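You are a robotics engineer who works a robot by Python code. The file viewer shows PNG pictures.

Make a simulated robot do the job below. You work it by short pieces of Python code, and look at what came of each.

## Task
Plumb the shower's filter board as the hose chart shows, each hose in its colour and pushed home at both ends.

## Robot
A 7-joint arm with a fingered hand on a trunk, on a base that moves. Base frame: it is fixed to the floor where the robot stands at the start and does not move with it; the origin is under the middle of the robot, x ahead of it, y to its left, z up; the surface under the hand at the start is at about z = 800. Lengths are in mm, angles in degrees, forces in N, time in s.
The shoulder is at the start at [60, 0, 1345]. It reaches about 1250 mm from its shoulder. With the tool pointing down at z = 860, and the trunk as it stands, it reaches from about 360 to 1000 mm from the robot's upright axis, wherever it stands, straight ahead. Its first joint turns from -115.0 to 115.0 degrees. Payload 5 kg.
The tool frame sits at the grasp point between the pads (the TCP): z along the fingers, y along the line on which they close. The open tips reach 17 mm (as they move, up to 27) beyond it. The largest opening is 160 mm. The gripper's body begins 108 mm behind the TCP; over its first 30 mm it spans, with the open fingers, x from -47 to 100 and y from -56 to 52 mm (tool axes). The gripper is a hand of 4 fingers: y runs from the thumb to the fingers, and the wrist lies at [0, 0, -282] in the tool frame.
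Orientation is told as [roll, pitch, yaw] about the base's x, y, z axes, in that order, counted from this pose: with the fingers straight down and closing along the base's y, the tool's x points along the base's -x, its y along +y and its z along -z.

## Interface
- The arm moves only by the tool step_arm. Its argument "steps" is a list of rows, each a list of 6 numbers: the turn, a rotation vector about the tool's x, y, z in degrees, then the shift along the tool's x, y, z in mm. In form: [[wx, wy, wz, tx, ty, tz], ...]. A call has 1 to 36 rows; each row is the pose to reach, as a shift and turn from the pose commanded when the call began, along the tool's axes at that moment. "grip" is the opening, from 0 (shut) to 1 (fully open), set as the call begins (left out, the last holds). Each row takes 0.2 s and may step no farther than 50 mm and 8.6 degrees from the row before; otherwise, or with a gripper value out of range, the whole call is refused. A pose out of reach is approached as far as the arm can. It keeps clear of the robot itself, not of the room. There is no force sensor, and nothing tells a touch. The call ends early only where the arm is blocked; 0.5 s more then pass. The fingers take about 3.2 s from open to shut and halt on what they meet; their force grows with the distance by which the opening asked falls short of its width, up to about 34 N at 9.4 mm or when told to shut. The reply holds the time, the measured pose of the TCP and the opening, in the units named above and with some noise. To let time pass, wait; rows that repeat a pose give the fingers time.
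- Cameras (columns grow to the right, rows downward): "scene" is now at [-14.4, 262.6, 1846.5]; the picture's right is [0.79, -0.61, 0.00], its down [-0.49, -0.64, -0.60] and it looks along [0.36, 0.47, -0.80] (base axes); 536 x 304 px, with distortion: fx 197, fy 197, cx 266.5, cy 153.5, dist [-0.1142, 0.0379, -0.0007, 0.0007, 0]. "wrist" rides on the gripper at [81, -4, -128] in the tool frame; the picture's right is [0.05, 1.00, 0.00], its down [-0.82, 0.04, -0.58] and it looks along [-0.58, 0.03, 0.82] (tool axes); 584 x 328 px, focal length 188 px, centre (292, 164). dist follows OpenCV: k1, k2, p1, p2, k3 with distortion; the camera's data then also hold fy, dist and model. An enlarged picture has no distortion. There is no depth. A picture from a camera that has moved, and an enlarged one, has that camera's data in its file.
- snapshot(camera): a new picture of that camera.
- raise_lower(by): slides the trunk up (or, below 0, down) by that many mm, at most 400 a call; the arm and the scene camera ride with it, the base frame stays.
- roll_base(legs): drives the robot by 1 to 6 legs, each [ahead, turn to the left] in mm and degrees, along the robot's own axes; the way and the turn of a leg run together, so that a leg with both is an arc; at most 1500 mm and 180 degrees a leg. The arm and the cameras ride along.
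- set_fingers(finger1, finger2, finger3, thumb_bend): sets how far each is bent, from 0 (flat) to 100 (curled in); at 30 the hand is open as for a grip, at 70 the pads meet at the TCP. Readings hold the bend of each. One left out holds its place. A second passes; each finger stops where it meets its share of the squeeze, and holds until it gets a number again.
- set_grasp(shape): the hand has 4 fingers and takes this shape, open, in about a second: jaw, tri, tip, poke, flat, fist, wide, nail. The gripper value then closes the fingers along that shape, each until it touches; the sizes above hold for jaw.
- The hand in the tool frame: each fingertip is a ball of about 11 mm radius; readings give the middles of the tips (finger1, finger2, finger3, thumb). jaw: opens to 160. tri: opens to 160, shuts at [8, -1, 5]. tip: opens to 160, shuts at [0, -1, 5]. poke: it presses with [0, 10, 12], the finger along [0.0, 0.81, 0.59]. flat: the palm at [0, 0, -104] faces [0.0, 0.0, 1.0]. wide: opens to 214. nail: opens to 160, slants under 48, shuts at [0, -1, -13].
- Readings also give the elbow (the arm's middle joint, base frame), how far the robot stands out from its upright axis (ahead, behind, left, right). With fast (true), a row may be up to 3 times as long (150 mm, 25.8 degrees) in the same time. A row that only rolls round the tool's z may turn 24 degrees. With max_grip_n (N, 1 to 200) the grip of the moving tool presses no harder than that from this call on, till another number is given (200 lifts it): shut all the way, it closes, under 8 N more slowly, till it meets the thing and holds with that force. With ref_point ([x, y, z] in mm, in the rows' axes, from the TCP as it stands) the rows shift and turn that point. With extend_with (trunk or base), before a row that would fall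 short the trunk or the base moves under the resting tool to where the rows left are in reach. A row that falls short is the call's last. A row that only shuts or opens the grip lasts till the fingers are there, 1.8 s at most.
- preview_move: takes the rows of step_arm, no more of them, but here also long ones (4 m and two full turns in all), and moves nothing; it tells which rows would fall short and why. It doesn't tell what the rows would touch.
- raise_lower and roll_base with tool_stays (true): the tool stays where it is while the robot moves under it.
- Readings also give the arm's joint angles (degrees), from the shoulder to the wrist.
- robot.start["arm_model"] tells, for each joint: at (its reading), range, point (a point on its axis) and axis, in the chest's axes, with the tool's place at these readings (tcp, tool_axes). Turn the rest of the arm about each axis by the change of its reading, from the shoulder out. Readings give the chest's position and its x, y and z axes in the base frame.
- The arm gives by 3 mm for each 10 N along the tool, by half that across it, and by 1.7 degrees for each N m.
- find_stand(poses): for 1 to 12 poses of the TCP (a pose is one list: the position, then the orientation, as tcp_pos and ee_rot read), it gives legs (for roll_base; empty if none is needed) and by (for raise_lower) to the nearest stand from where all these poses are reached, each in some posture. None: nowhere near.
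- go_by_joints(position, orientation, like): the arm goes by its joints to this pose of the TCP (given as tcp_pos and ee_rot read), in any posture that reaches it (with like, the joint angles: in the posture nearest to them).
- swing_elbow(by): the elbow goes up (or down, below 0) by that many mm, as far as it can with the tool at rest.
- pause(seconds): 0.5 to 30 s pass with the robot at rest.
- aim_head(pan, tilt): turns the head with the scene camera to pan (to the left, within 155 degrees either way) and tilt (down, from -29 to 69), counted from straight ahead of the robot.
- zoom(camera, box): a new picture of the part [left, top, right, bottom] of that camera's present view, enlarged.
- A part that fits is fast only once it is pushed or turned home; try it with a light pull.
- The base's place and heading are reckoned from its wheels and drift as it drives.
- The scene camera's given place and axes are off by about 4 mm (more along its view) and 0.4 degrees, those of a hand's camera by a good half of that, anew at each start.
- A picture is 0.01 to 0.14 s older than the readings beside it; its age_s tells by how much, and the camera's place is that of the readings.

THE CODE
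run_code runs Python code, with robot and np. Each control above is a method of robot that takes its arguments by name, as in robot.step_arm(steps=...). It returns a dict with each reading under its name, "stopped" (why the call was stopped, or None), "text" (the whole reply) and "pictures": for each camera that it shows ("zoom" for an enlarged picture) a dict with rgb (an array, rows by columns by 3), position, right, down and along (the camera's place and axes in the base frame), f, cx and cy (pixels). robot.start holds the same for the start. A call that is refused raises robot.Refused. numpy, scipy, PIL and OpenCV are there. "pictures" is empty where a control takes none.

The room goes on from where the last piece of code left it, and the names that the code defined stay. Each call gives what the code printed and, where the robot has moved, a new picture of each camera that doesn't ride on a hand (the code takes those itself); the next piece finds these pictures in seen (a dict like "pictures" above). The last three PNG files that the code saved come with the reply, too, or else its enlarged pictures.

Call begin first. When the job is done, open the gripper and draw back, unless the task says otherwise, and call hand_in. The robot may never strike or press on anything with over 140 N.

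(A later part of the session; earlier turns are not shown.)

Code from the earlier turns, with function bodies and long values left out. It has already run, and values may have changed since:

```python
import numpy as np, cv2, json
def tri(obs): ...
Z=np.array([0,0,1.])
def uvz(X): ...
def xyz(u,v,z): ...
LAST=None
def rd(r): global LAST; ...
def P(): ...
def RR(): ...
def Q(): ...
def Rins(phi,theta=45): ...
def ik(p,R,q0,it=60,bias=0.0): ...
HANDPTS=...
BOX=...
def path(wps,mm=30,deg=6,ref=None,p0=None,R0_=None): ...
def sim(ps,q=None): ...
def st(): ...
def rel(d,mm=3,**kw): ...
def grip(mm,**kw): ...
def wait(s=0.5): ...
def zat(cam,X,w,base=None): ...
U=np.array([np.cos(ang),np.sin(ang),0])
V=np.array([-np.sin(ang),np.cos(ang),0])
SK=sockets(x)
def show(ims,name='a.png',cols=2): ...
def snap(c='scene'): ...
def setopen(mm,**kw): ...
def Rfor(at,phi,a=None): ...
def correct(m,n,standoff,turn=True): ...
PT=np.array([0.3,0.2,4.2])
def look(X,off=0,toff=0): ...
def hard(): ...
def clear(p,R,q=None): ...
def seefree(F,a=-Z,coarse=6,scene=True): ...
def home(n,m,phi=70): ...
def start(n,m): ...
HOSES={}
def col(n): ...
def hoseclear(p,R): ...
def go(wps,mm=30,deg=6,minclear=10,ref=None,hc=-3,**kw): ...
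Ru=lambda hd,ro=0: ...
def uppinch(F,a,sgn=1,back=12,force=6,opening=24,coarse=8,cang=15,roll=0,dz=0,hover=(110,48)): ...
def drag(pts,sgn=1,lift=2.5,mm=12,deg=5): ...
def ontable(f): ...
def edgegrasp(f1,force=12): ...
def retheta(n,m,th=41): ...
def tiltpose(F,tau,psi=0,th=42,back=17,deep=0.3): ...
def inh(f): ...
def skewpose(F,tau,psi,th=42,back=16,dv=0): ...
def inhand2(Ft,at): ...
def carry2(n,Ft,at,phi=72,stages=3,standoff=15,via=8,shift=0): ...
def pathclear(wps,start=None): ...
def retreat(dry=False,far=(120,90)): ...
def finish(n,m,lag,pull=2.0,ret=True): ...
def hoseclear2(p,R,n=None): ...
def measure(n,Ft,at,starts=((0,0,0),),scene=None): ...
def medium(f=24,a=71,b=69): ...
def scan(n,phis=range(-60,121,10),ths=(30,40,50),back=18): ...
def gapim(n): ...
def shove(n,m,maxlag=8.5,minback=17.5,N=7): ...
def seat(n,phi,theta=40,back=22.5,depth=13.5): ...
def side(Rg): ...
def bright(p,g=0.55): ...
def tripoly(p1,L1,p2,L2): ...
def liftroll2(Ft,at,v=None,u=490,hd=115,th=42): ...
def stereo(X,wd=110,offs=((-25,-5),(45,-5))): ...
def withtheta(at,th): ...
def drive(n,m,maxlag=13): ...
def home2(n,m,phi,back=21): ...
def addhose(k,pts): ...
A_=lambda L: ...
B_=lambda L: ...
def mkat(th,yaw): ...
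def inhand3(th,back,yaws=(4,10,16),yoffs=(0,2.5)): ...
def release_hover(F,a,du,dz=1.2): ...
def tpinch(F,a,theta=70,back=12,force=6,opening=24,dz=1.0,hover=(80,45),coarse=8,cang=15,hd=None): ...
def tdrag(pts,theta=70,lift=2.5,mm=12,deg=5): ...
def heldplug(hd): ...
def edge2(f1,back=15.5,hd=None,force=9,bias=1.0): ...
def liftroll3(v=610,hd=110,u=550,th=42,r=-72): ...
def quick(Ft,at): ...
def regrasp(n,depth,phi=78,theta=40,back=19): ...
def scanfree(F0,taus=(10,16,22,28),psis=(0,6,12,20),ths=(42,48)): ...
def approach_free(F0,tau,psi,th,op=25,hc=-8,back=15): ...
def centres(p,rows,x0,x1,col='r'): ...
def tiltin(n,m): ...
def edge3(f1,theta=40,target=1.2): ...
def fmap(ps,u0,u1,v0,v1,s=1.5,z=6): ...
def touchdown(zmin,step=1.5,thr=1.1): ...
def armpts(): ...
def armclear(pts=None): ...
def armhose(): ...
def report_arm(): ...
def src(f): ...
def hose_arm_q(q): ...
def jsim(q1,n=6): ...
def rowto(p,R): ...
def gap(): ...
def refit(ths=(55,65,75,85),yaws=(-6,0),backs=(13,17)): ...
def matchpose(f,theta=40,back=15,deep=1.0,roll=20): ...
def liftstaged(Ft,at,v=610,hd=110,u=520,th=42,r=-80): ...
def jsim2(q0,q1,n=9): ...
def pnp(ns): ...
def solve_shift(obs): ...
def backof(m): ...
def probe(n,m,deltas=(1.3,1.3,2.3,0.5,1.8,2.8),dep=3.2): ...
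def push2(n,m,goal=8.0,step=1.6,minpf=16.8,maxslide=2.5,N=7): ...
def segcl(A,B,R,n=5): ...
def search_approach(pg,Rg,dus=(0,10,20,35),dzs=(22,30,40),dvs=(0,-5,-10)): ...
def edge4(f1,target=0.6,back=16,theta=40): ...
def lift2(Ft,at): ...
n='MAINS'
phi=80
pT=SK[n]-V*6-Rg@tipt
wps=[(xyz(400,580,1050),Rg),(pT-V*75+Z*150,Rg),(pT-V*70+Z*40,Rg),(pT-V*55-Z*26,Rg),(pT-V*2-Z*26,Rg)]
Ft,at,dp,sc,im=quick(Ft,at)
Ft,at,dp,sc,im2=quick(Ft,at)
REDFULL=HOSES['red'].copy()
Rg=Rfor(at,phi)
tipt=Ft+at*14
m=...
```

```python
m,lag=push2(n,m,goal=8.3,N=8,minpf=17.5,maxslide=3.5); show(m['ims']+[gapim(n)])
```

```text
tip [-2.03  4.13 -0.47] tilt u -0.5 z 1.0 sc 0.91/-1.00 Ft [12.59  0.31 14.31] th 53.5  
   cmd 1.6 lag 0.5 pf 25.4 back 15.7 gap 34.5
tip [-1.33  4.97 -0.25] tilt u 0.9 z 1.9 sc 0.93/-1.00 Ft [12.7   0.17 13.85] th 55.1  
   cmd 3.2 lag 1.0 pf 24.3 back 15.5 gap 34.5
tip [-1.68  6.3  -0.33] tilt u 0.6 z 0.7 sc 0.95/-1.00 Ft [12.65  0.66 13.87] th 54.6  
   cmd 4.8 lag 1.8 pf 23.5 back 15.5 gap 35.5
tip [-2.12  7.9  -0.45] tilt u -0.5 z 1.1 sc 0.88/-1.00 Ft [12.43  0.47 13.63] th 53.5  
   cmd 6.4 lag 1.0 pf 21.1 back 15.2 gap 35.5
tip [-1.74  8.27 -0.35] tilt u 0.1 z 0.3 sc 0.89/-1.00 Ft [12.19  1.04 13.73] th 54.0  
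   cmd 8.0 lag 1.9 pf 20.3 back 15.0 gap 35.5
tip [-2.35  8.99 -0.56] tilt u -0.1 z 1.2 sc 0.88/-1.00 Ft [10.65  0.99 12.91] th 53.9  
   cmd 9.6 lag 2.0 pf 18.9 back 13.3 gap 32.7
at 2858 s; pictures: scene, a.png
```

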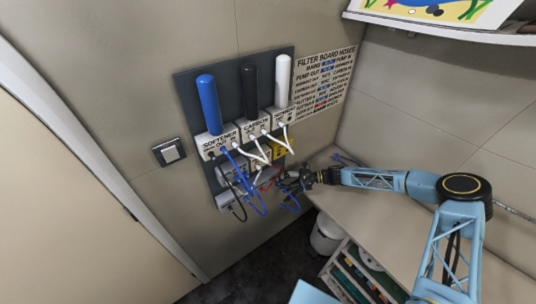

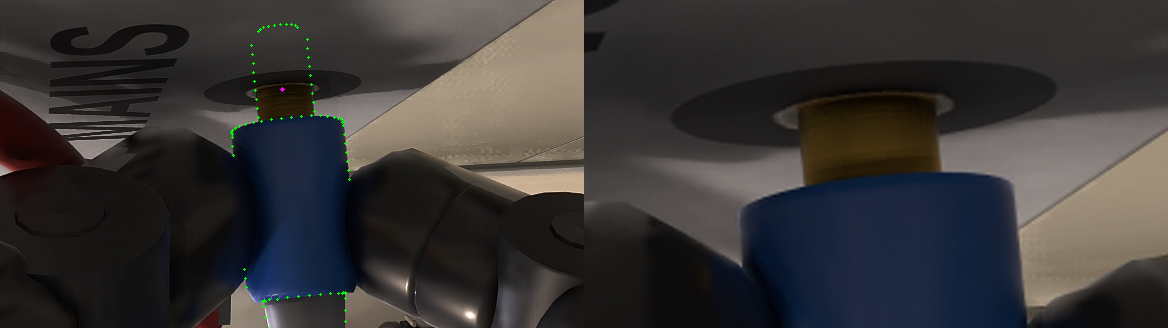

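```python
rel(-V*1.5,mm=1)
setopen(24,max_grip_n=200); m=regrasp(n,8.5,82,back=21); show(m['ims']+[gapim(n),bright(snap('wrist')),bright(zat('scene',SK[n]-V*20,50))])
```

```text
tip [-1.82  8.91 -0.45] tilt u -1.1 z 2.8 sc 0.84/-1.00 Ft [12.38  0.14 20.6 ] th 39.4  
pinch off [-1.22  1.09  0.19]
tip [-1.63  9.1  -0.18] tilt u -0.0 z 3.5 sc 0.83/-1.00 Ft [14.22 -1.25 20.2 ] th 40.5
at 2865 s; pictures: scene, a.png
```

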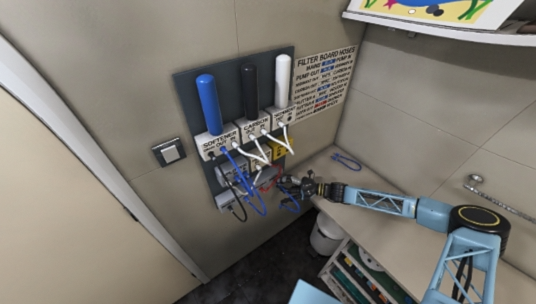

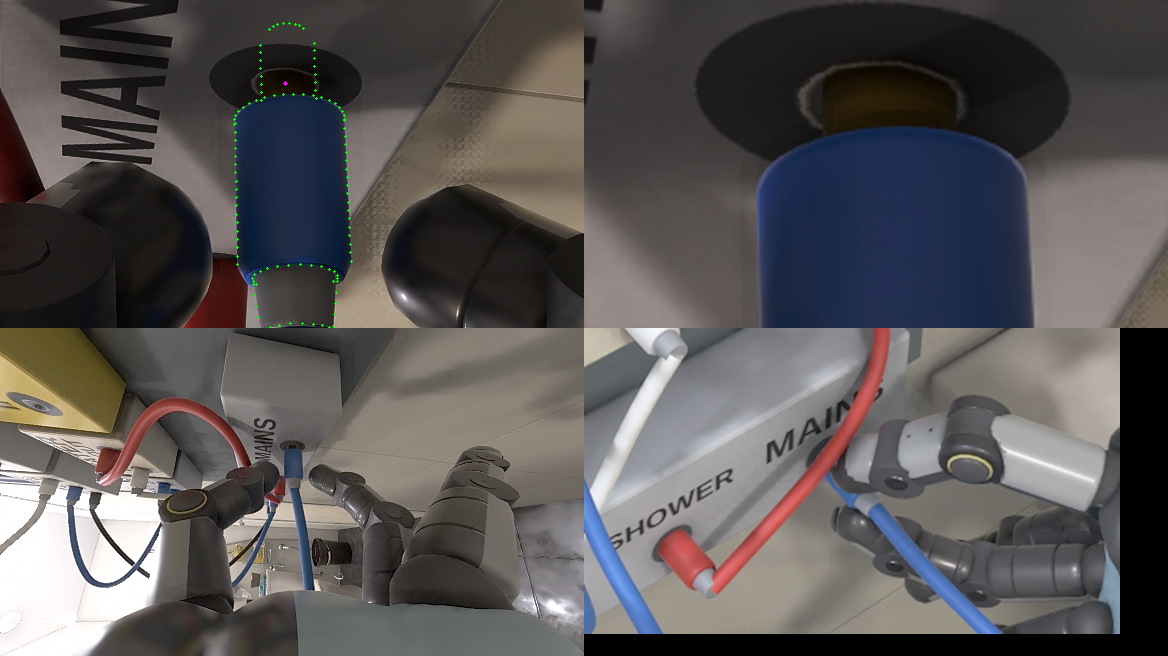

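```python
rel(U*1.0,mm=1); hard(); m=measure(n,m['Ft'],m['at']); m,lag=drive(n,m); show(m['ims']+[gapim(n)])
```

```text
hard gap 30.9 [[30.1, 123.1, -14.4], [-0.1, 14.2, 5.6], [-30.1, 122.7, -14.2], [0.2, -16.7, 4.5]]
tip [-2.18  9.43 -0.14] tilt u -0.1 z 4.0 sc 0.88/-1.00 Ft [13.44 -0.91 21.37] th 40.5  
tip [-1.99  9.31 -0.18] tilt u 0.3 z 3.7 sc 0.82/-1.00 Ft [13.45 -0.5  21.17] th 40.8  
tip [-1.94  8.98 -0.07] tilt u -2.0 z 2.5 sc 0.91/-1.00 Ft [13.43 -0.06 20.13] th 38.5  
tip [-1.53  9.24  0.01] tilt u -1.1 z 3.2 sc 0.85/-1.00 Ft [13.42 -0.13 19.95] th 39.5  
   cmd 3.3 lag 1.9 pinch-face 25.0
tip [-1.36 10.15 -0.04] tilt u -0.4 z 2.9 sc 0.91/-1.00 Ft [13.14  0.07 20.53] th 40.2  
   cmd 5.6 lag 4.3 pinch-face 25.2
tip [-1.51 13.89  0.08] tilt u -0.7 z 2.6 sc 0.80/-1.00 Ft [13.23  0.2  20.44] th 39.8  
   cmd 7.9 lag 1.7 pinch-face 20.3
tip [-1.44 14.73  0.09] tilt u -0.3 z 2.3 sc 0.82/-1.00 Ft [13.26  0.44 20.15] th 40.2  
   cmd 10.2 lag 3.1 pinch-face 19.4
tip [-2.43 15.36 -0.26] tilt u -0.0 z 1.1 sc 0.76/-1.00 Ft [13.02  1.19 19.83] th 40.4  
   cmd 12.5 lag 4.8 pinch-face 18.8
tip [-2.56 15.44 -0.36] tilt u -0.1 z 0.9 sc 0.80/-1.00 Ft [12.89  1.26 19.8 ] th 40.3  
   cmd 14.8 lag 6.9 pinch-face 18.6
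tip [-1.75 15.   -0.21] tilt u -0.2 z 0.6 sc 0.76/-1.00 Ft [12.76  1.57 19.03] th 40.2  
   cmd 17.1 lag 8.8 pinch-face 18.2
at 2882 s; pictures: scene, a.png
```

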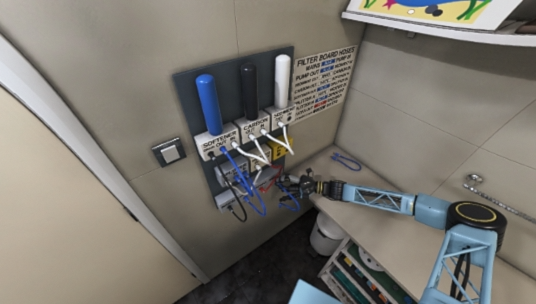

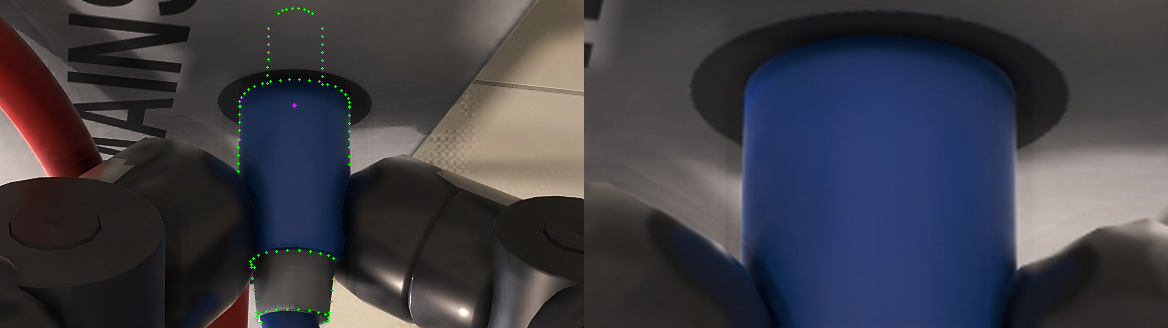

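```python
m=finish(n,m,lag,ret=False); g1=gapim(n)
p0=P()
go([(p0-V*4+U*4,None),(p0-V*22+U*22+Z*3,None),(p0-V*40+U*48+Z*25,None),(p0-V*60+U*60+Z*75,None),(p0-V*100+U*80+Z*130,None)],mm=8,minclear=-15,hc=-12); st(); wait(1.5)
look(xyz(300,650,880)); w=snap('wrist'); ps=zat('scene',xyz(300,650,850),95)
show([bright(w),bright(ps),g1])
```

```text
tip [-2.13 15.3  -0.21] tilt u 0.2 z 0.9 sc 0.82/-1.00 Ft [13.28  1.39 20.26] th 40.5  
tip [ 3.42 15.99  0.97] tilt u 8.3 z 2.7 sc 0.78/-1.00 Ft [14.86  3.5  17.82] th 48.6  
DEPTH pulled 15.3 released 16.0
uvz [ 387.79  578.04 1013.2 ] q [ 37.9  75.6  66.4 110.3  30.5  41.8  48.8] elbow [ 535.46  -53.66 1238.9 ] open 25.2 stop None t 2893.1
at 2896 s; pictures: scene, a.png
```

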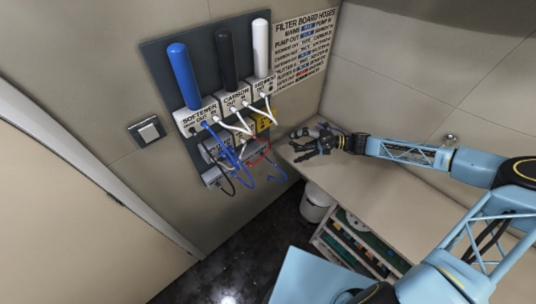

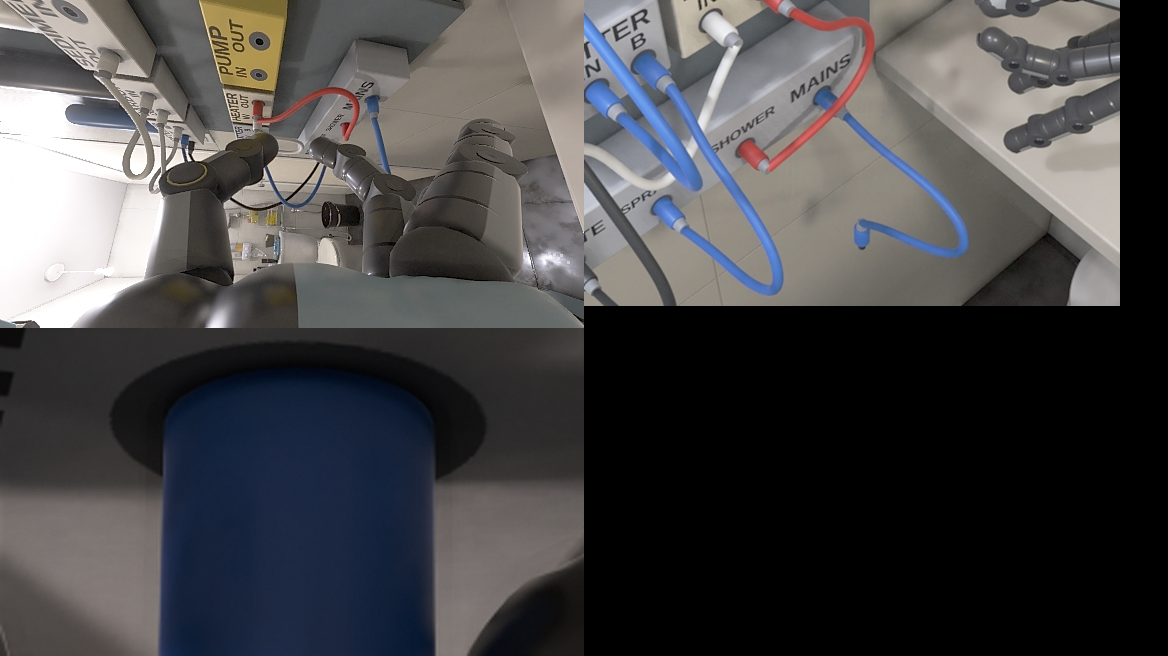

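```python
HOSES['red']=REDFULL
pg,Rg,s_=skewpose(xyz(300,680,700),10,0,42)
wps=[(xyz(380,590,960),Rg)]; print(sim(path(wps,20,6)))
go(wps,mm=20,deg=6); st(); wait(0.5)
w=snap('wrist'); pw=zat('wrist',xyz(305,630,780),170,w); ps=zat('scene',xyz(305,630,780),70)
show([bright(pw),bright(ps)])
```

```text
(array([ -3.74,  47.58,  26.68,  90.51,  18.76,  68.76, 126.17]), np.float64(1.636820948837669e-05), (43.3, 'row2', 4))
uvz [379.92 589.05 961.6 ] q [ -2.2  47.8  29.   90.8  17.2  68.1 127.5] elbow [ 401.14  218.15 1439.8 ] open 25.2 stop None t 2899.4
at 2900 s; pictures: scene, a.png
```

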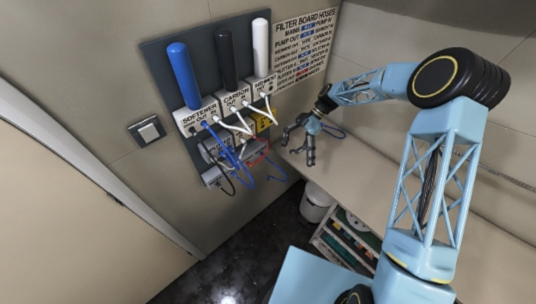

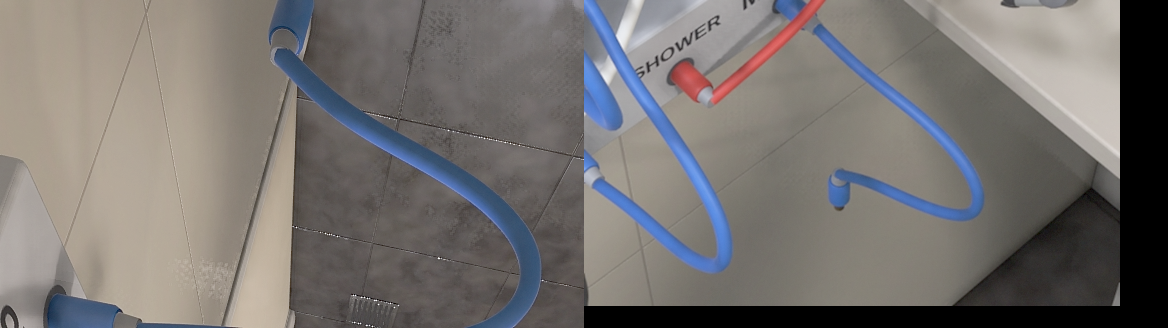

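```python
L1=[(278,54),(330,103),(400,150),(470,190),(520,235),(531,280),(505,318)]
L2=[(838-584,176),(870-584,183),(920-584,203),(960-584,215),(978-584,200),(968-584,165),(935-584,128),(880-584,82),(820-584,28)]
pts_=tripoly(pw,L1,ps,L2)
F0=pts_[0]-Z*32
f,ims=seefree(F0,coarse=8); show(ims)
```

```text
[353.88 633.21 792.74] [0.23 0.23]
[305.61 619.19 754.46] [0.11 0.11]
[344.35 585.67 810.99] [0.14 0.14]
[312.69 554.56 789.8 ] [0.15 0.15]
[325.83 535.23 817.84] [0.04 0.04]
[317.43 526.27 828.91] [0.01 0.01]
[317.18 533.66 847.26] [0.02 0.02]
free [354.78 635.33 757.19] [-0.   0.1 -1. ] [0.52, 0.1] 26
at 2900 s; pictures: a.png
```

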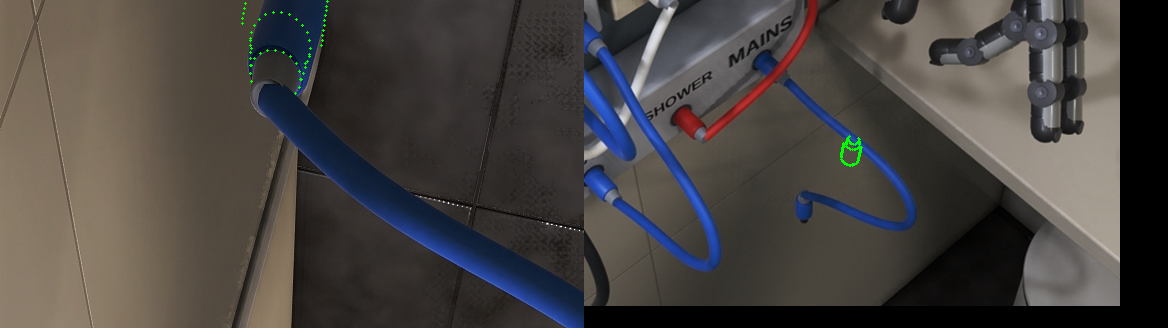

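```python
J,e_=tri([(pw,278,54),(ps,254,176)]); print(uvz(J),e_)
pts_=tripoly(pw,L1[1:5],ps,L2[:5])
print(uvz(tri([(pw,531,280),(ps,392,185)])[0]))
F0=J-Z*32
```

```text
[305.09 645.25 733.31] [1.2977829038709656, 1.2977829038707756]
[305.61 619.19 754.46] [0.11 0.11]
[308.48 585.8  773.65] [0.16 0.16]
[312.69 554.56 789.8 ] [0.15 0.15]
[317.94 533.25 810.61] [0.04 0.04]
[322.48 530.3  834.33]
at 2900 s; pictures: none, as the robot has not moved
```

```python
b3=[(308,699,880),(308,667,880),(311,620,874),(314,570,862),(317,535,848),(319,527,830),(318,533,811),(313,555,790),(308,586,774),(305.6,619,754),(305,632,744)]
addhose('b3',b3); print(HANDPTS); print(BOX)
for th_ in (40,50):
  for tau in (-15,0,15,28):
    row=[]
    for psi in (20,30,40,50,60,75):
        pg,Rg,s_=skewpose(F0,tau,psi,th_,back=15); c=clear(pg,Rg); h_=hoseclear(pg,Rg); row.append('%d:%s %.0f/%s %.0f(%d)'%(psi,c[1],c[0],h_[1],h_[0],h_[3]))
    print(th_,tau,row)
```

```text
[[   0.   20.    5.   11.]
 [   0.  -22.    4.   11.]
 [  30.  124.  -15.   11.]
 [ -30.  124.  -15.   11.]
 [  30.   85.  -50.   13.]
 [ -30.   85.  -50.   13.]
 [   0.   55.  -35.   14.]
 [   0.  -62.  -45.   20.]
 [  81.   -4. -135.   25.]
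 [   0.    0. -135.   58.]
 [   0.    0. -210.   45.]
 [   0.    0. -282.   55.]]
{'wall': (-2000, 900, 757, 900, 0, 2500), 'back': (840, 1000, -2000, 900, 0, 2500), 'table': (426, 900, -470, 900, 760, 799), 'board': (-5, 410, 742, 900, 845, 1500), 'shelf': (660, 900, -2000, 900, 1490, 1900), 'bar': (778, 900, -490, 135, 1035, 1095), 'switch': (-150, -30, 740, 900, 1180, 1290), 'row1': (0, 405, 699, 900, 1200, 1280), 'row2': (41, 405, 699, 900, 1030, 1110), 'row3': (9, 350, 699, 900, 862, 931), 'cart': (45, 375, 705, 900, 1290, 1470)}
40 -15 ['20:table -43/b3 -8(9)', '30:table -37/b3 -12(10)', '40:table -24/b3 -9(10)', '50:table -6/b3 -2(25)', '60:table 15/b3 -14(21)', '75:table 35/b3 -33(21)']
40 0 ['20:table -36/b3 -6(17)', '30:table -36/b3 -5(10)', '40:table -22/b3 -6(27)', '50:table -4/b3 -13(27)', '60:table 17/b3 -14(21)', '75:table 35/b3 -32(21)']
40 15 ['20:table -22/b3 -4(26)', '30:table -16/b3 -12(26)', '40:table -10/b3 -12(26)', '50:table 2/b3 -13(21)', '60:table 17/b3 -27(21)', '75:table 35/b3 -47(21)']
40 28 ['20:table -22/b3 3(26)', '30:table -16/b3 0(26)', '40:table -19/b3 1(21)', '50:table -14/b3 -7(21)', '60:table -11/b3 -14(21)', '75:table 18/b3 -21(21)']
50 -15 ['20:table -34/b3 -3(8)', '30:table -27/b3 -9(10)', '40:table -30/b3 -16(10)', '50:table -11/b3 -4(10)', '60:table 11/b3 -10(25)', '75:table 33/b3 -27(21)']
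50 0 ['20:table -36/b3 -17(17)', '30:table -28/b3 -4(17)', '40:table -18/b3 1(26)', '50:table -5/b3 -9(27)', '60:table 10/b3 -18(21)', '75:table 33/b3 -45(21)']
50 15 ['20:table -37/b3 9(17)', '30:table -30/b3 -1(26)', '40:table -21/b3 -9(26)', '50:table -22/b3 -8(26)', '60:table -8/b3 -12(21)', '75:table 19/b3 -26(21)']
50 28 ['20:table -38/b3 16(1)', '30:table -41/b3 16(1)', '40:table -52/b3 14(26)', '50:table -49/b3 13(21)', '60:table -54/b3 7(21)', '75:table 2/b3 1(21)']
at 2900 s; pictures: none, as the robot has not moved
```

```python
Rend=Rins(60,42); pend=SK['PUMP_IN']-V*45
for tau in (-10,0,10):
  for psi in (45,55,62):
    pg,Rg,s_=skewpose(F0,tau,psi,42,back=15)
    wps=[(xyz(370,570,900),Rg),(pg+U*25-V*10+Z*30,Rg),(pg,Rg)]
    o1=sim(path(wps,20,6))
    o2=sim(path(wps+[(xyz(350,600,850),Rg),(xyz(350,610,1000),Rend),(pend,Rend)],20,6))
    print(tau,psi,np.round(o1[0]),round(float(o1[1]),2),o1[2],'|',np.round(o2[0]),round(float(o2[1]),2),o2[2])
```

```text
-10 45 [-26.  58.   5. 101.  58.  38. 138.] 0.0 (-24.2, 'table', 22) | [ -1.  38.  24. 113.  77.  58.  12.] 0.0 (-24.2, 'table', 22)
-10 55 [-23.  56.   8. 106.  68.  29. 135.] 0.0 (-10.8, 'table', 22) | [ -3.  38.  22. 113.  77.  59.  12.] 0.0 (-10.8, 'table', 22)
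-10 62 [-20.  56.  13. 110.  77.  22. 131.] 0.0 (2.3, 'table', 22) | [ -2.  38.  22. 113.  77.  59.  12.] 0.0 (2.3, 'table', 22)
0 45 [-11.  61.  20. 105.  61.  29. 123.] 0.0 (-31.8, 'table', 22) | [ 15.  45.  46. 113.  65.  45.  18.] 0.0 (-31.8, 'table', 22)
0 55 [ -5.  62.  28. 110.  75.  18. 114.] 0.0 (-20.2, 'table', 22) | [ 17.  47.  48. 113.  63.  43.  19.] 0.0 (-20.2, 'table', 22)
0 62 [  1.  65.  36. 113. 100.   9.  90.] 0.0 (-4.5, 'table', 22) | [ 21.  51.  55. 113.  55.  38.  24.] 0.0 (-4.5, 'table', 22)
10 45 [  1.  67.  32. 108.  64.  22. 107.] 0.0 (-40.9, 'table', 22) | [ 24.  55.  60. 113.  49.  34.  29.] 0.0 (-40.9, 'table', 22)
10 55 [ 11.  74.  44. 112.  82.   9.  89.] 0.0 (-25.3, 'table', 22) | [ 25.  56.  62. 113.  46.  33.  31.] 0.0 (-25.3, 'table', 22)
10 62 [  4.  69.  35. 115. 113.  19.  69.] 0.0 (-12.2, 'table', 22) | [ 25.  56.  62. 113.  46.  33.  31.] 0.0 (-12.2, 'table', 22)
at 2900 s; pictures: none, as the robot has not moved
```

```python
def Rpsi(psi,tau=0,th=42): return skewpose(F0,tau,psi,th,back=15)[1]
def arcp(az,r=136,z=829): return xyz(308+r*np.cos(np.radians(az)),667-r*np.sin(np.radians(az)),z)
B3=HOSES.pop('b3')
sweep=[(arcp(az)-Rpsi(ps_)@PT,Rpsi(ps_)) for az,ps_ in ((72,20),(87,20),(102,20),(117,24),(130,30),(142,38),(152,46),(160,52))]
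pre=[(sweep[0][0]+Z*80+U*10,Rpsi(20))]
for k in range(len(sweep)):
    o=sim(path(pre+sweep[:k+1],20,6)); print(np.round(uvz(sweep[k][0])),np.round(o[0]),round(float(o[1]),2),o[2],hoseclear(*sweep[k]))
```

```text
[353. 537. 832.] [ -5.  50.  18. 104.  30.  51. 130.] 0.0 (52.8, 'table', 2) (103.5, 'red', 6, 4)
[318. 530. 832.] [ -7.  49.  18. 109.  33.  48. 128.] 0.0 (52.8, 'table', 2) (92.0, 'red', 6, 4)
[282. 533. 832.] [ -9.  47.  19. 113.  36.  45. 127.] 0.0 (52.8, 'table', 2) (77.3, 'red', 6, 4)
[249. 545. 832.] [-10.  46.  20. 116.  42.  40. 126.] 0.0 (52.8, 'table', 2) (64.1, 'red', 7, 4)
[223. 562. 832.] [-10.  46.  22. 120.  50.  34. 125.] 0.0 (52.8, 'table', 2) (51.4, 'red', 8, 4)
[203. 582. 832.] [ -9.  46.  26. 123.  61.  27. 123.] 0.0 (52.8, 'table', 2) (40.0, 'red', 8, 4)
[190. 601. 832.] [ -6.  48.  33. 125.  74.  18. 117.] 0.0 (52.8, 'table', 2) (26.7, 'b2', 5, 17)
[182. 619. 832.] [ -2.  52.  42. 126.  93.   9. 101.] 0.0 (52.8, 'table', 2) (7.8, 'b2', 5, 17)
at 2900 s; pictures: none, as the robot has not moved
```

```python
setopen(6,max_grip_n=5)
go(pre+sweep[:1],mm=14,deg=6); ims=[bright(zat('scene',xyz(280,590,810),70))]
go(sweep[1:4],mm=6,deg=4); ims.append(bright(zat('scene',xyz(280,590,810),70)))
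show(ims+[bright(snap('wrist'))])
```

```text
at 2911 s; pictures: scene, a.png
```

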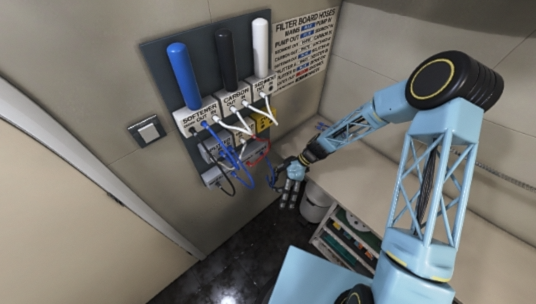

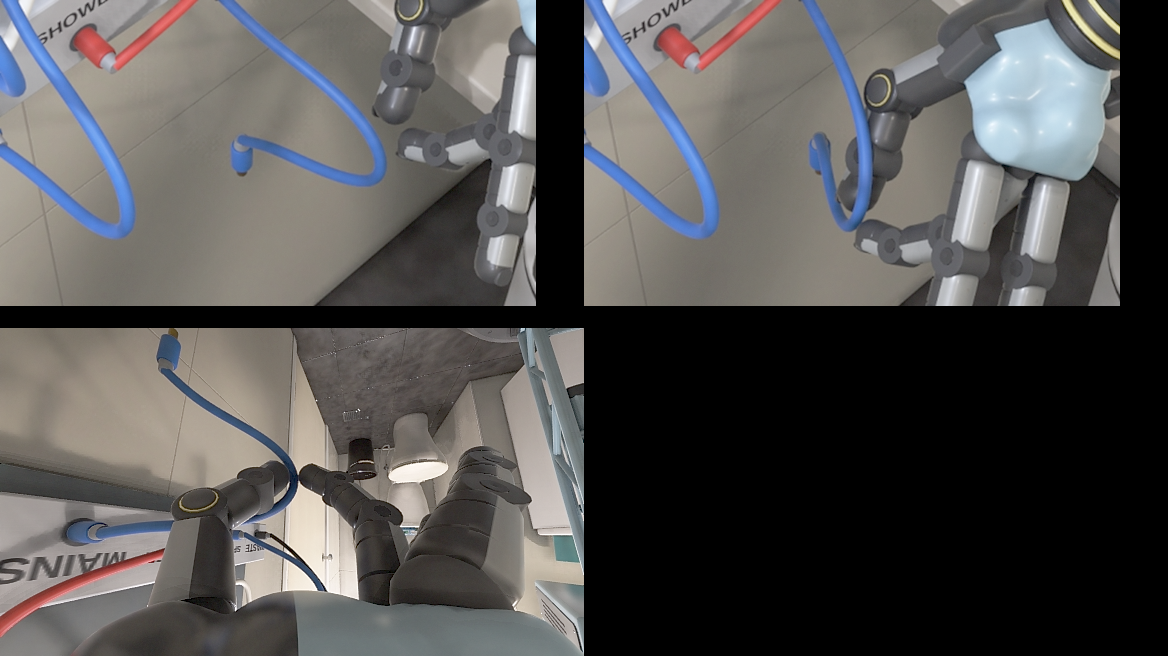

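```python
go(sweep[4:7],mm=6,deg=4); wait(0.8)
show([bright(zat('scene',xyz(260,610,810),70)),bright(snap('wrist'))]); print(gap())
```

```text
31.1
at 2918 s; pictures: scene, a.png
```

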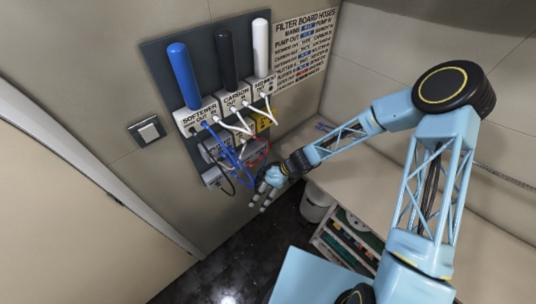

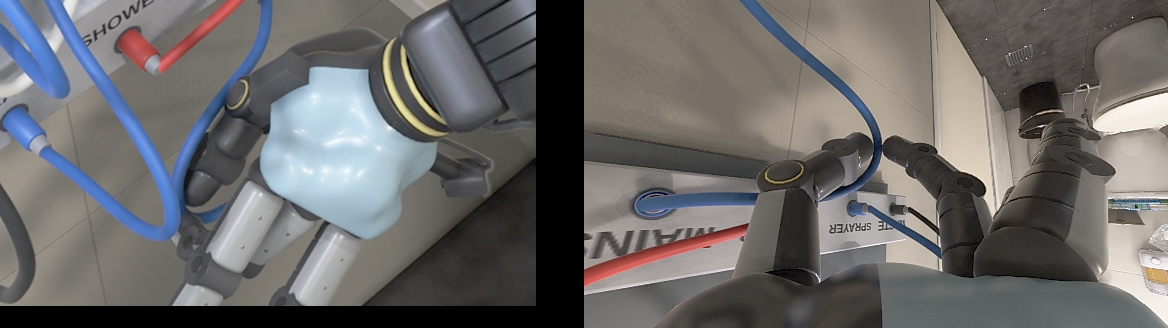

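```python
p0=P(); Rg=RR()
go([(p0+V*18-U*2,Rg)],mm=5,hc=0)
setopen(22,max_grip_n=8)
s46=U*np.cos(np.radians(55))-V*np.sin(np.radians(55))
go([(P()+s46*30+Z*4,Rg),(P()+s46*80+Z*5,Rg)],mm=6); wait(1.5)
ps=zat('scene',xyz(260,630,790),70); w=snap('wrist')
show([bright(ps),bright(w)]); st()
```

```text
uvz [233.54 554.84 836.47] q [  8.4  50.9  42.2 126.7  48.   14.7 134.6] elbow [ 436.99  162.17 1423.2 ] open 22.0 stop None t 2928.5
at 2929 s; pictures: scene, a.png
```

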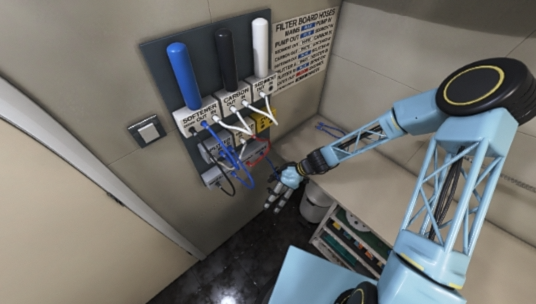

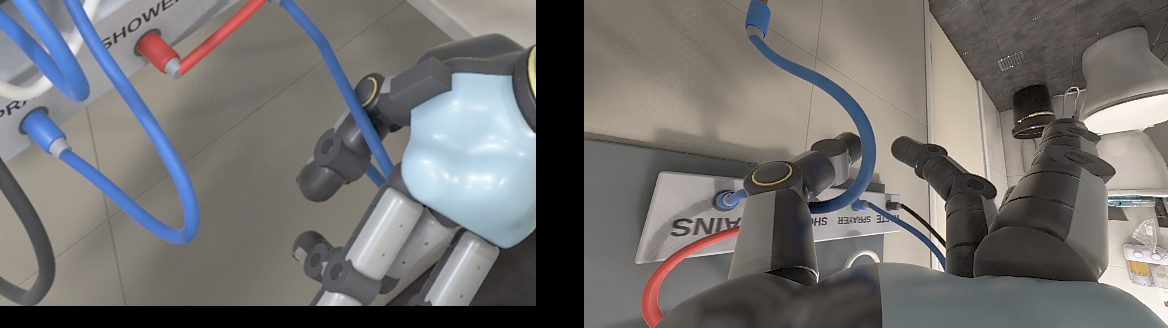

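```python
Rg=RR(); ims=[]
for d in (U*35+V*3,U*40-V*8):
    wp=[(P()+d,Rg)]; print(sim(path(wp,10,5))[2]); go(wp,mm=5); wait(0.8)
    ims+=[bright(zat('scene',xyz(290,610,800),70)),bright(snap('wrist'))]
show(ims); st()
```

```text
(72.0, 'table', 22)
(59.8, 'table', 22)
uvz [308.19 550.19 837.03] q [  7.5  49.2  34.5 120.2  43.7  24.7 136.3] elbow [ 430.87  163.21 1433.8 ] open 22.0 stop None t 2936.2
at 2936 s; pictures: scene, a.png
```

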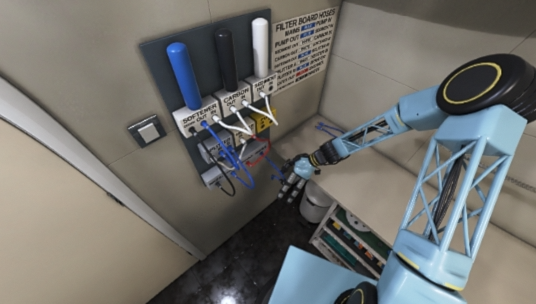

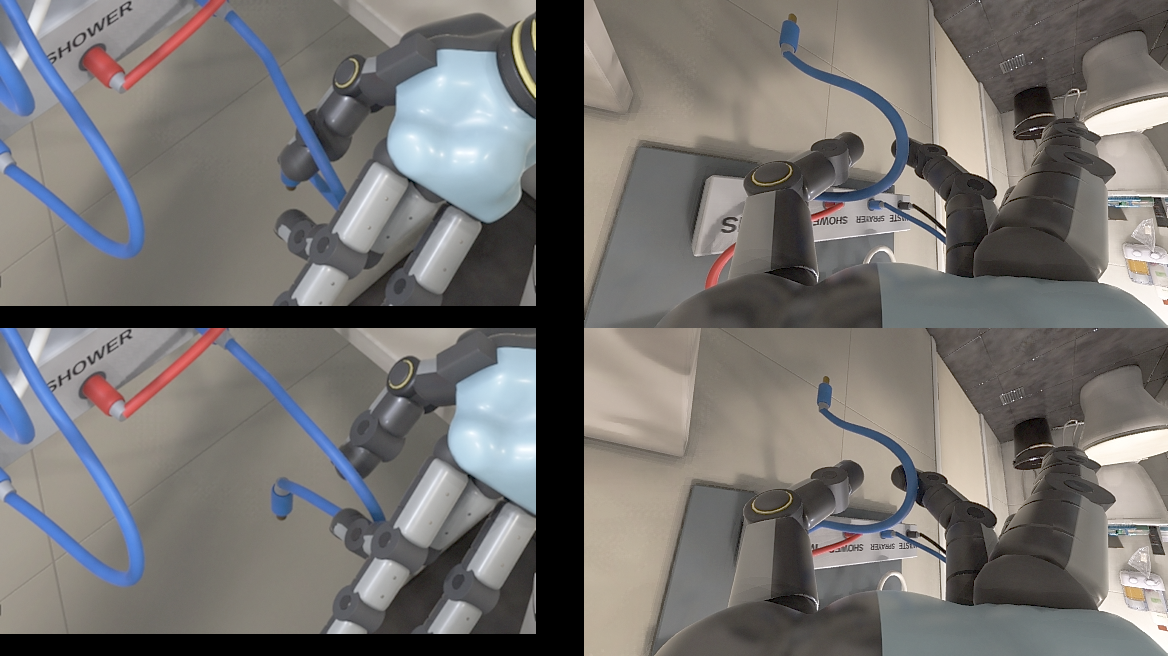

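```python
Rg=RR(); s46=U*np.cos(np.radians(46))-V*np.sin(np.radians(46))
go([(P()+s46*30,Rg),(P()+s46*65-V*10+Z*10,Rg)],mm=5); wait(1.0); st()
ps=zat('scene',xyz(300,600,800),70); w=snap('wrist'); show([bright(ps),bright(w)])
addhose('b3',b3)
for th_ in (55,62,70):
  for psi in (68,76,84):
    Rg=Rpsi(psi,0,th_); pg=F0+Z*15-Rg@PT; sdir=U*np.cos(np.radians(psi))-V*np.sin(np.radians(psi))
    wps=[(xyz(310,450,840),Rg),(pg+sdir*170-U*25-Z*10,Rg),(pg+sdir*50-Z*15,Rg),(pg,Rg)]
    o=sim(path(wps,20,6)); print(th_,psi,np.round(o[0]),round(float(o[1]),2),o[2],clear(pg,Rg,o[0]),hoseclear(pg,Rg))
```

```text
uvz [354.15 492.9  847.3 ] q [ 13.1  46.6  32.  121.   40.3  30.3 134.5] elbow [ 432.66  123.53 1451.7 ] open 22.2 stop None t 2941.1
55 68 [ 30. 101.  66. 116.  61. -20.  99.] 0.0 (-18.6, 'table', 21) (20.1, 'table', 21) (-29.5, 'b3', 6, 21)
55 76 [ 35. 114.  73. 120.  48. -34. 106.] 0.0 (18.2, 'table', 4) (33.0, 'table', 27) (-43.1, 'b3', 6, 21)
55 84 [ 37. 123.  75. 123.  36. -44. 113.] 0.0 (-31.7, 'table', 25) (-31.7, 'table', 25) (-50.8, 'b3', 6, 21)
62 68 [ 33. 105.  65. 115.  63. -13.  92.] 0.0 (-31.1, 'table', 23) (3.1, 'table', 24) (-19.9, 'b3', 6, 21)
62 76 [ 40. 120.  72. 119.  47. -28.  99.] 0.0 (-9.3, 'table', 25) (-9.3, 'table', 25) (-29.9, 'b3', 6, 21)
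62 84 [ 43. 128.  73. 122.  34. -38. 108.] 0.0 (-70.2, 'table', 25) (-70.2, 'table', 25) (-34.1, 'b3', 6, 21)
70 68 [ 34. 106.  61. 113.  68.  -2.  85.] 0.0 (-53.7, 'table', 24) (-29.7, 'table', 24) (-5.5, 'b3', 6, 21)
70 76 [ 44. 125.  70. 117.  51. -20.  90.] 0.0 (-45.3, 'table', 25) (-45.3, 'table', 25) (-12.8, 'b3', 6, 21)
70 84 [ 48. 134.  70. 121.  34. -29. 100.] 0.0 (-51.4, 'table', 25) (-51.4, 'table', 25) (-15.7, 'b3', 6, 21)
at 2942 s; pictures: scene, a.png
```

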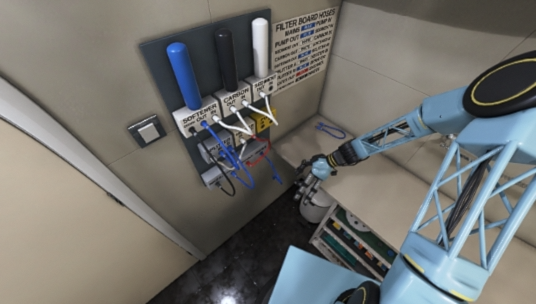

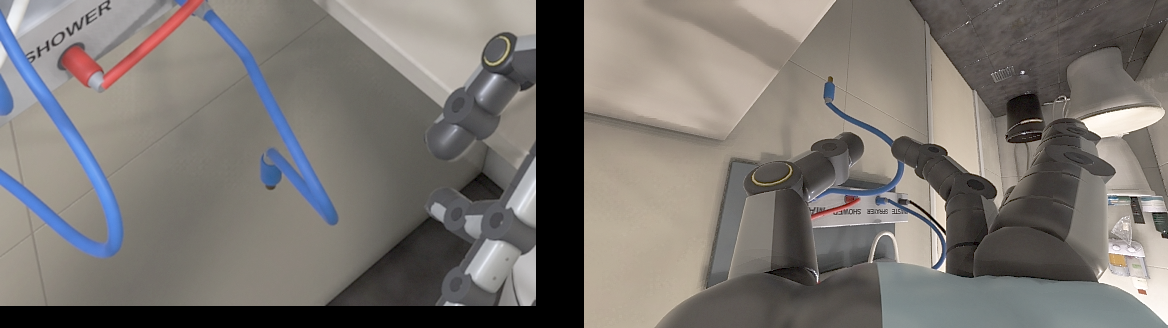

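```python
Ap,e_=tri([(w,316,168),(ps,331,205)]); print(uvz(Ap),e_)
J,e_=tri([(w,828-584,101),(ps,271,153)]); print(uvz(J),e_)
HOSES.pop('b3')
grip(0,max_grip_n=5); rd(robot.set_fingers(finger1=0,finger3=0)); print(gap())
def Rs(ps_,th=50): return Rpsi(ps_,0,th)
sweep=[(arcp(az,r_,z_)-Rs(ps_)@PT,Rs(ps_)) for az,ps_,r_,z_ in ((82,20,140,824),(97,22,138,824),(112,28,137,824),(126,36,135,822),(140,46,133,820),(152,54,131,818),(162,58,129,816))]
pre=[(sweep[0][0]+Z*20+U*10-V*10,Rs(20))]
for k in range(len(sweep)):
    o=sim(path(pre+sweep[:k+1],20,6)); print(np.round(uvz(sweep[k][0])),np.round(o[0]),round(float(o[1]),2),o[2],hoseclear(*sweep[k]))
```

```text
[281.38 524.53 846.06] [0.05356198724626743, 0.05356198724623111]
[329.23 625.27 738.69] [0.3458190824851504, 0.3458190824850262]
19.3
[330. 528. 827.] [  1.  54.  24. 105.  30.  53. 128.] 0.0 (27.7, 'table', 22) (108.0, 'red', 5, 4)
[294. 529. 827.] [ -0.  53.  25. 110.  34.  49. 126.] 0.0 (27.7, 'table', 22) (93.9, 'red', 6, 4)
[259. 539. 827.] [  0.  52.  27. 116.  42.  41. 124.] 0.0 (27.7, 'table', 22) (83.5, 'red', 7, 4)
[231. 556. 825.] [  2.  52.  32. 121.  53.  32. 121.] 0.0 (27.7, 'table', 22) (71.9, 'red', 7, 4)
[208. 579. 823.] [  7.  57.  42. 126.  68.  18. 112.] 0.0 (27.7, 'table', 22) (60.9, 'red', 8, 4)
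[194. 603. 821.] [ 21.  77.  64. 128.  71. -12. 106.] 0.0 (27.7, 'table', 22) (36.3, 'b2', 5, 17)
[187. 625. 819.] [ 22.  86.  69. 128.  63. -23. 112.] 0.0 (27.7, 'table', 22) (19.6, 'b2', 5, 17)
at 2945 s; pictures: scene
```

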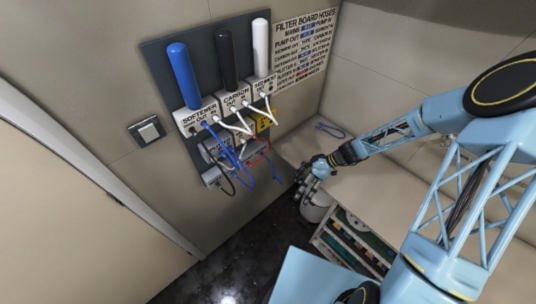

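```python
setopen(25,max_grip_n=10)
go([(xyz(372,505,835),Rpsi(25,0,50))],mm=12); wait(0.5)
w=snap('wrist'); pw=zat('wrist',xyz(305,590,800),230,w); ps=zat('scene',xyz(300,600,800),60)
show([bright(pw),bright(ps)]); st()
```

```text
uvz [371.35 505.54 836.2 ] q [  8.1  54.6  27.7 105.2  26.7  52.4 131.3] elbow [ 462.38  162.63 1393.1 ] open 23.7 stop None t 2948.1
at 2948 s; pictures: scene, a.png
```

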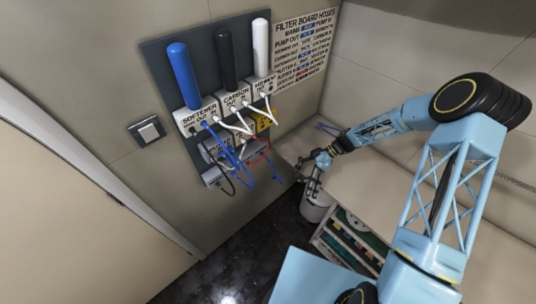

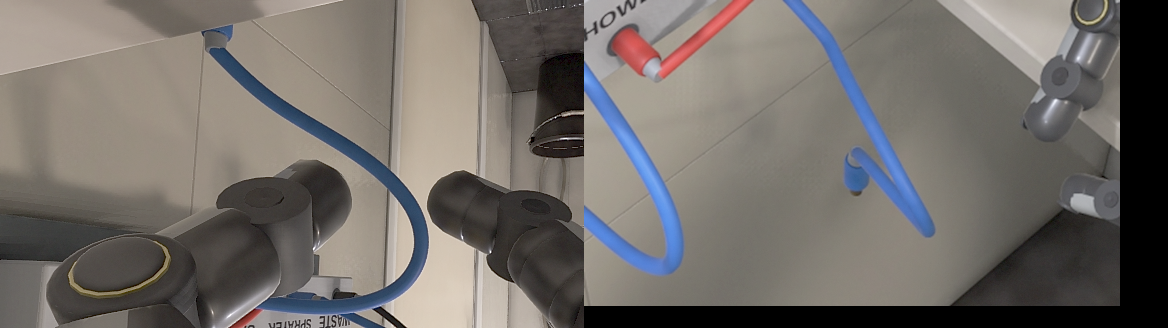

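```python
J,e_=tri([(pw,214,48),(ps,271,155)]); print('J',uvz(J),e_)
low=tripoly(pw,[(250,85),(310,128),(365,162),(403,195),(420,240)],ps,[(271,155),(290,170),(315,200),(335,226),(345,232),(345,222)])
up=tripoly(pw,[(405,285),(340,305)],ps,[(345,228),(335,205),(310,160),(285,115),(245,45)])
F0=J-Z*32
b3=[(308,699,880),(308,667,880),(308,625,876)]+[tuple(uvz(x)) for x in up[::-1]+low[::-1]]
addhose('b3',b3)
def ik_up(p,R):
    best=None
    for q0_ in ([-15,55,0,115,90,-30,90],[-15,55,0,115,120,30,60],[-15,55,0,115,-60,-30,-120],[-15,55,0,115,30,-40,150],[-15,55,0,115,-120,30,-30]):
        q=np.array(q0_,float)
        for k in range(6):
            q[2]*=0.3; q,e=ik(p,R,q)[:2]
        if e<0.01: print('     ',np.round(q),clear(p,R,q))
for th_ in (50,57,64):
  for psi in (72,80,90):
    Rg=Rpsi(psi,0,th_); pg=F0+Z*15-Rg@PT; print(th_,psi,clear(pg,Rg),hoseclear(pg,Rg))
Rg=Rpsi(82,0,57); ik_up(F0+Z*15-Rg@PT,Rg)
```

```text
J [327.76 625.64 740.93] [1.4227983780364075, 1.422798378036652]
[318.56 609.78 759.9 ] [0.02 0.02]
[307.28 578.74 782.34] [0.15 0.15]
[296.49 551.42 799.23] [0.1 0.1]
[292.19 531.37 816.2 ] [0.02 0.02]
[277.43 526.65 837.5 ] [0.03 0.03]
[278.08 533.79 861.25] [0.01 0.01]
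[285.35 567.88 873.47] [0.13 0.13]
50 72 (8.7, 'table', 4) (-6.0, 'b3', 7, 26)
50 80 (12.9, 'table', 4) (-6.7, 'b3', 6, 21)
50 90 (20.0, 'table', 4) (-24.1, 'b3', 6, 21)
57 72 (4.0, 'table', 21) (-11.3, 'b3', 7, 26)
57 80 (12.3, 'table', 4) (-14.2, 'b3', 7, 26)
57 90 (20.2, 'table', 4) (-16.8, 'b3', 6, 21)
64 72 (-1.9, 'table', 23) (-4.3, 'b3', 6, 26)
64 80 (12.9, 'table', 4) (-11.2, 'b3', 6, 26)
64 90 (21.1, 'table', 4) (-5.6, 'b3', 6, 21)
      [-22.  61.   4. 123. 133.  57.  85.] (13.7, 'table', 4)
      [-22.  61.   4. 123. 133.  56.  84.] (13.7, 'table', 4)
      [-22.  61.   4. 123. -47. -56. -96.] (13.7, 'table', 4)
      [ 28.  91.  57. 123.   1. -24. 172.] (13.7, 'table', 4)
      [  32.   98.   62.  123. -164.   25.  -29.] (13.7, 'table', 4)
at 2948 s; pictures: none, as the robot has not moved
```

```python
def elbow_up(thr=12):
    if LAST['joint angles'][2]>thr:
        rd(robot.swing_elbow(by=120))
def stepgo(wp,mm=14,deg=5,minclear=8,hc=-3):
    go([wp],mm=mm,deg=deg,minclear=minclear,hc=hc); elbow_up()
    print(np.round(uvz(P())),np.round(LAST['joint angles']),clear(P(),RR(),Q()),hoseclear(P(),RR()),'elbow',np.round(armpts()[3]))
elbow_up(); st()
for tgt,ps_,th_ in (((350,485,840),45,50),((330,480,835),62,54),((320,480,820),80,57),((315,485,770),80,57),((315,495,718),80,57)):
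    stepgo((xyz(*tgt),Rpsi(ps_,0,th_)))
wait(0.5)
f,ims=seefree(F0,-Z,coarse=6,scene=True); show(ims+[bright(snap('wrist'))])
```

```text
uvz [369.91 505.2  835.6 ] q [ -7.1  50.8   7.8 105.2  43.7  60.2 117.9] elbow [ 408.14  246.81 1418.1 ] open 23.7 stop None t 2949.5
[352. 486. 840.] [ -0.  46.  12. 120.  62.  47. 112.] (40.8, 'table', 22) (54.5, 'b3', 5, 12) elbow [ 407.  196. 1449.]
[329. 479. 834.] [  1.  46.  12. 131.  91.  45.  94.] (28.3, 'table', 22) (41.6, 'b3', 5, 12) elbow [ 410.  183. 1453.]
[321. 480. 820.] [ -5.  48.   7. 140. 120.  56.  79.] (44.9, 'table', 4) (32.5, 'b3', 5, 12) elbow [ 404.  225. 1434.]
[315. 486. 770.] [ -6.  56.   6. 137. 124.  59.  73.] (25.3, 'table', 4) (52.1, 'b3', 6, 6) elbow [ 431.  250. 1379.]
[314. 494. 718.] [ -7.  63.   7. 133. 125.  60.  71.] (28.4, 'table', 4) (83.7, 'b3', 5, 17) elbow [ 450.  268. 1325.]
free [329.25 624.73 710.48] [ 0.07 -0.05 -1.  ] [0.43, 0.66] 36
at 2960 s; pictures: scene, a.png
```

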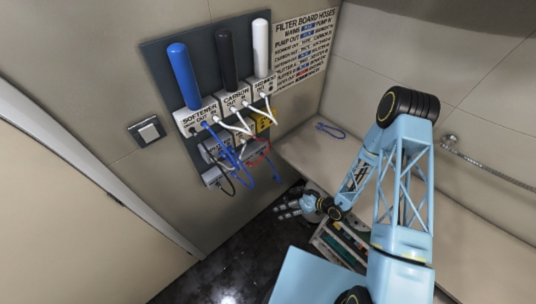

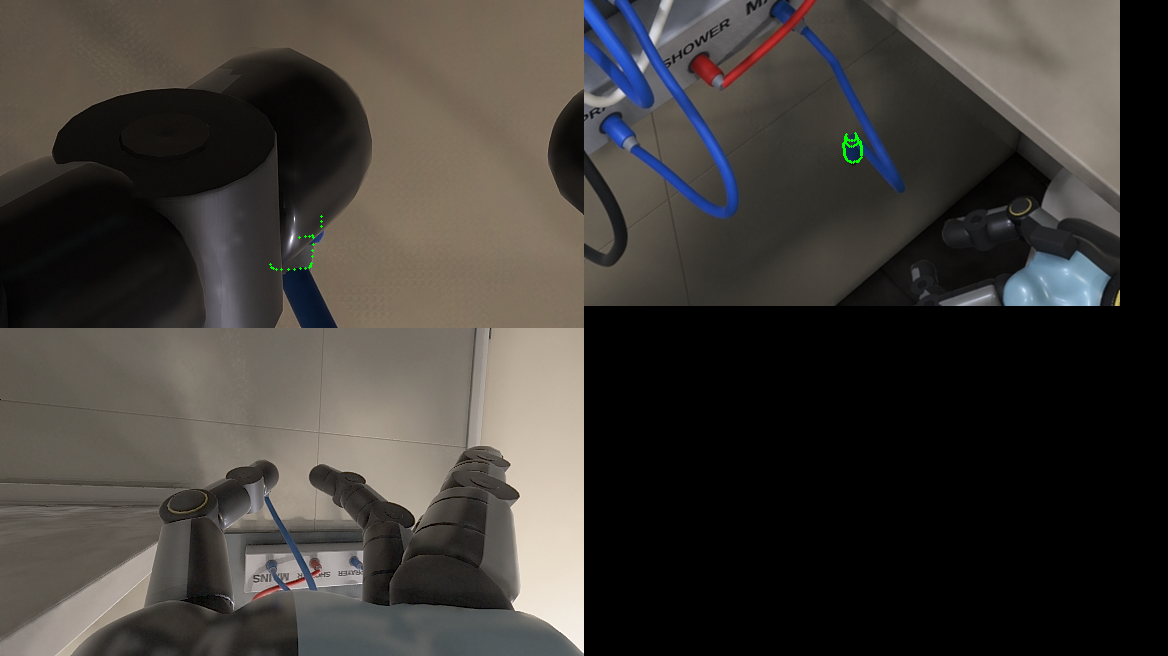

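```python
psi,th_=80,57
Rg=Rpsi(psi,0,th_); sdir=U*np.cos(np.radians(psi))-V*np.sin(np.radians(psi)); pg=F0+Z*15-Rg@PT
stepgo((pg+sdir*80-U*10-Z*12,Rg),mm=12,minclear=5,hc=-10)
stepgo((pg+sdir*32-U*2-Z*9,Rg),mm=8,minclear=5,hc=-15); wait(0.8)
f,ims=seefree(F0,-Z,coarse=7,scene=False); inh(f); show(ims+[bright(snap('wrist')),bright(zat('scene',F0+Z*60-V*40,60))])
```

```text
[331. 543. 715.] [ -9.  63.   8. 127. 126.  56.  76.] (12.6, 'table', 4) (41.9, 'b3', 5, 17) elbow [ 440.  284. 1327.]
[334. 592. 717.] [-12.  62.  10. 123. 129.  53.  78.] (9.4, 'table', 4) (4.0, 'b3', 6, 26) elbow [ 422.  306. 1329.]
free [327.95 625.37 711.31] [ 0.   -0.02 -1.  ] [0.95] 84
  rel: theta 57.8 yaw 0.3 back 2.5 off [-16.59   1.79  26.36]
at 2965 s; pictures: scene, a.png
```

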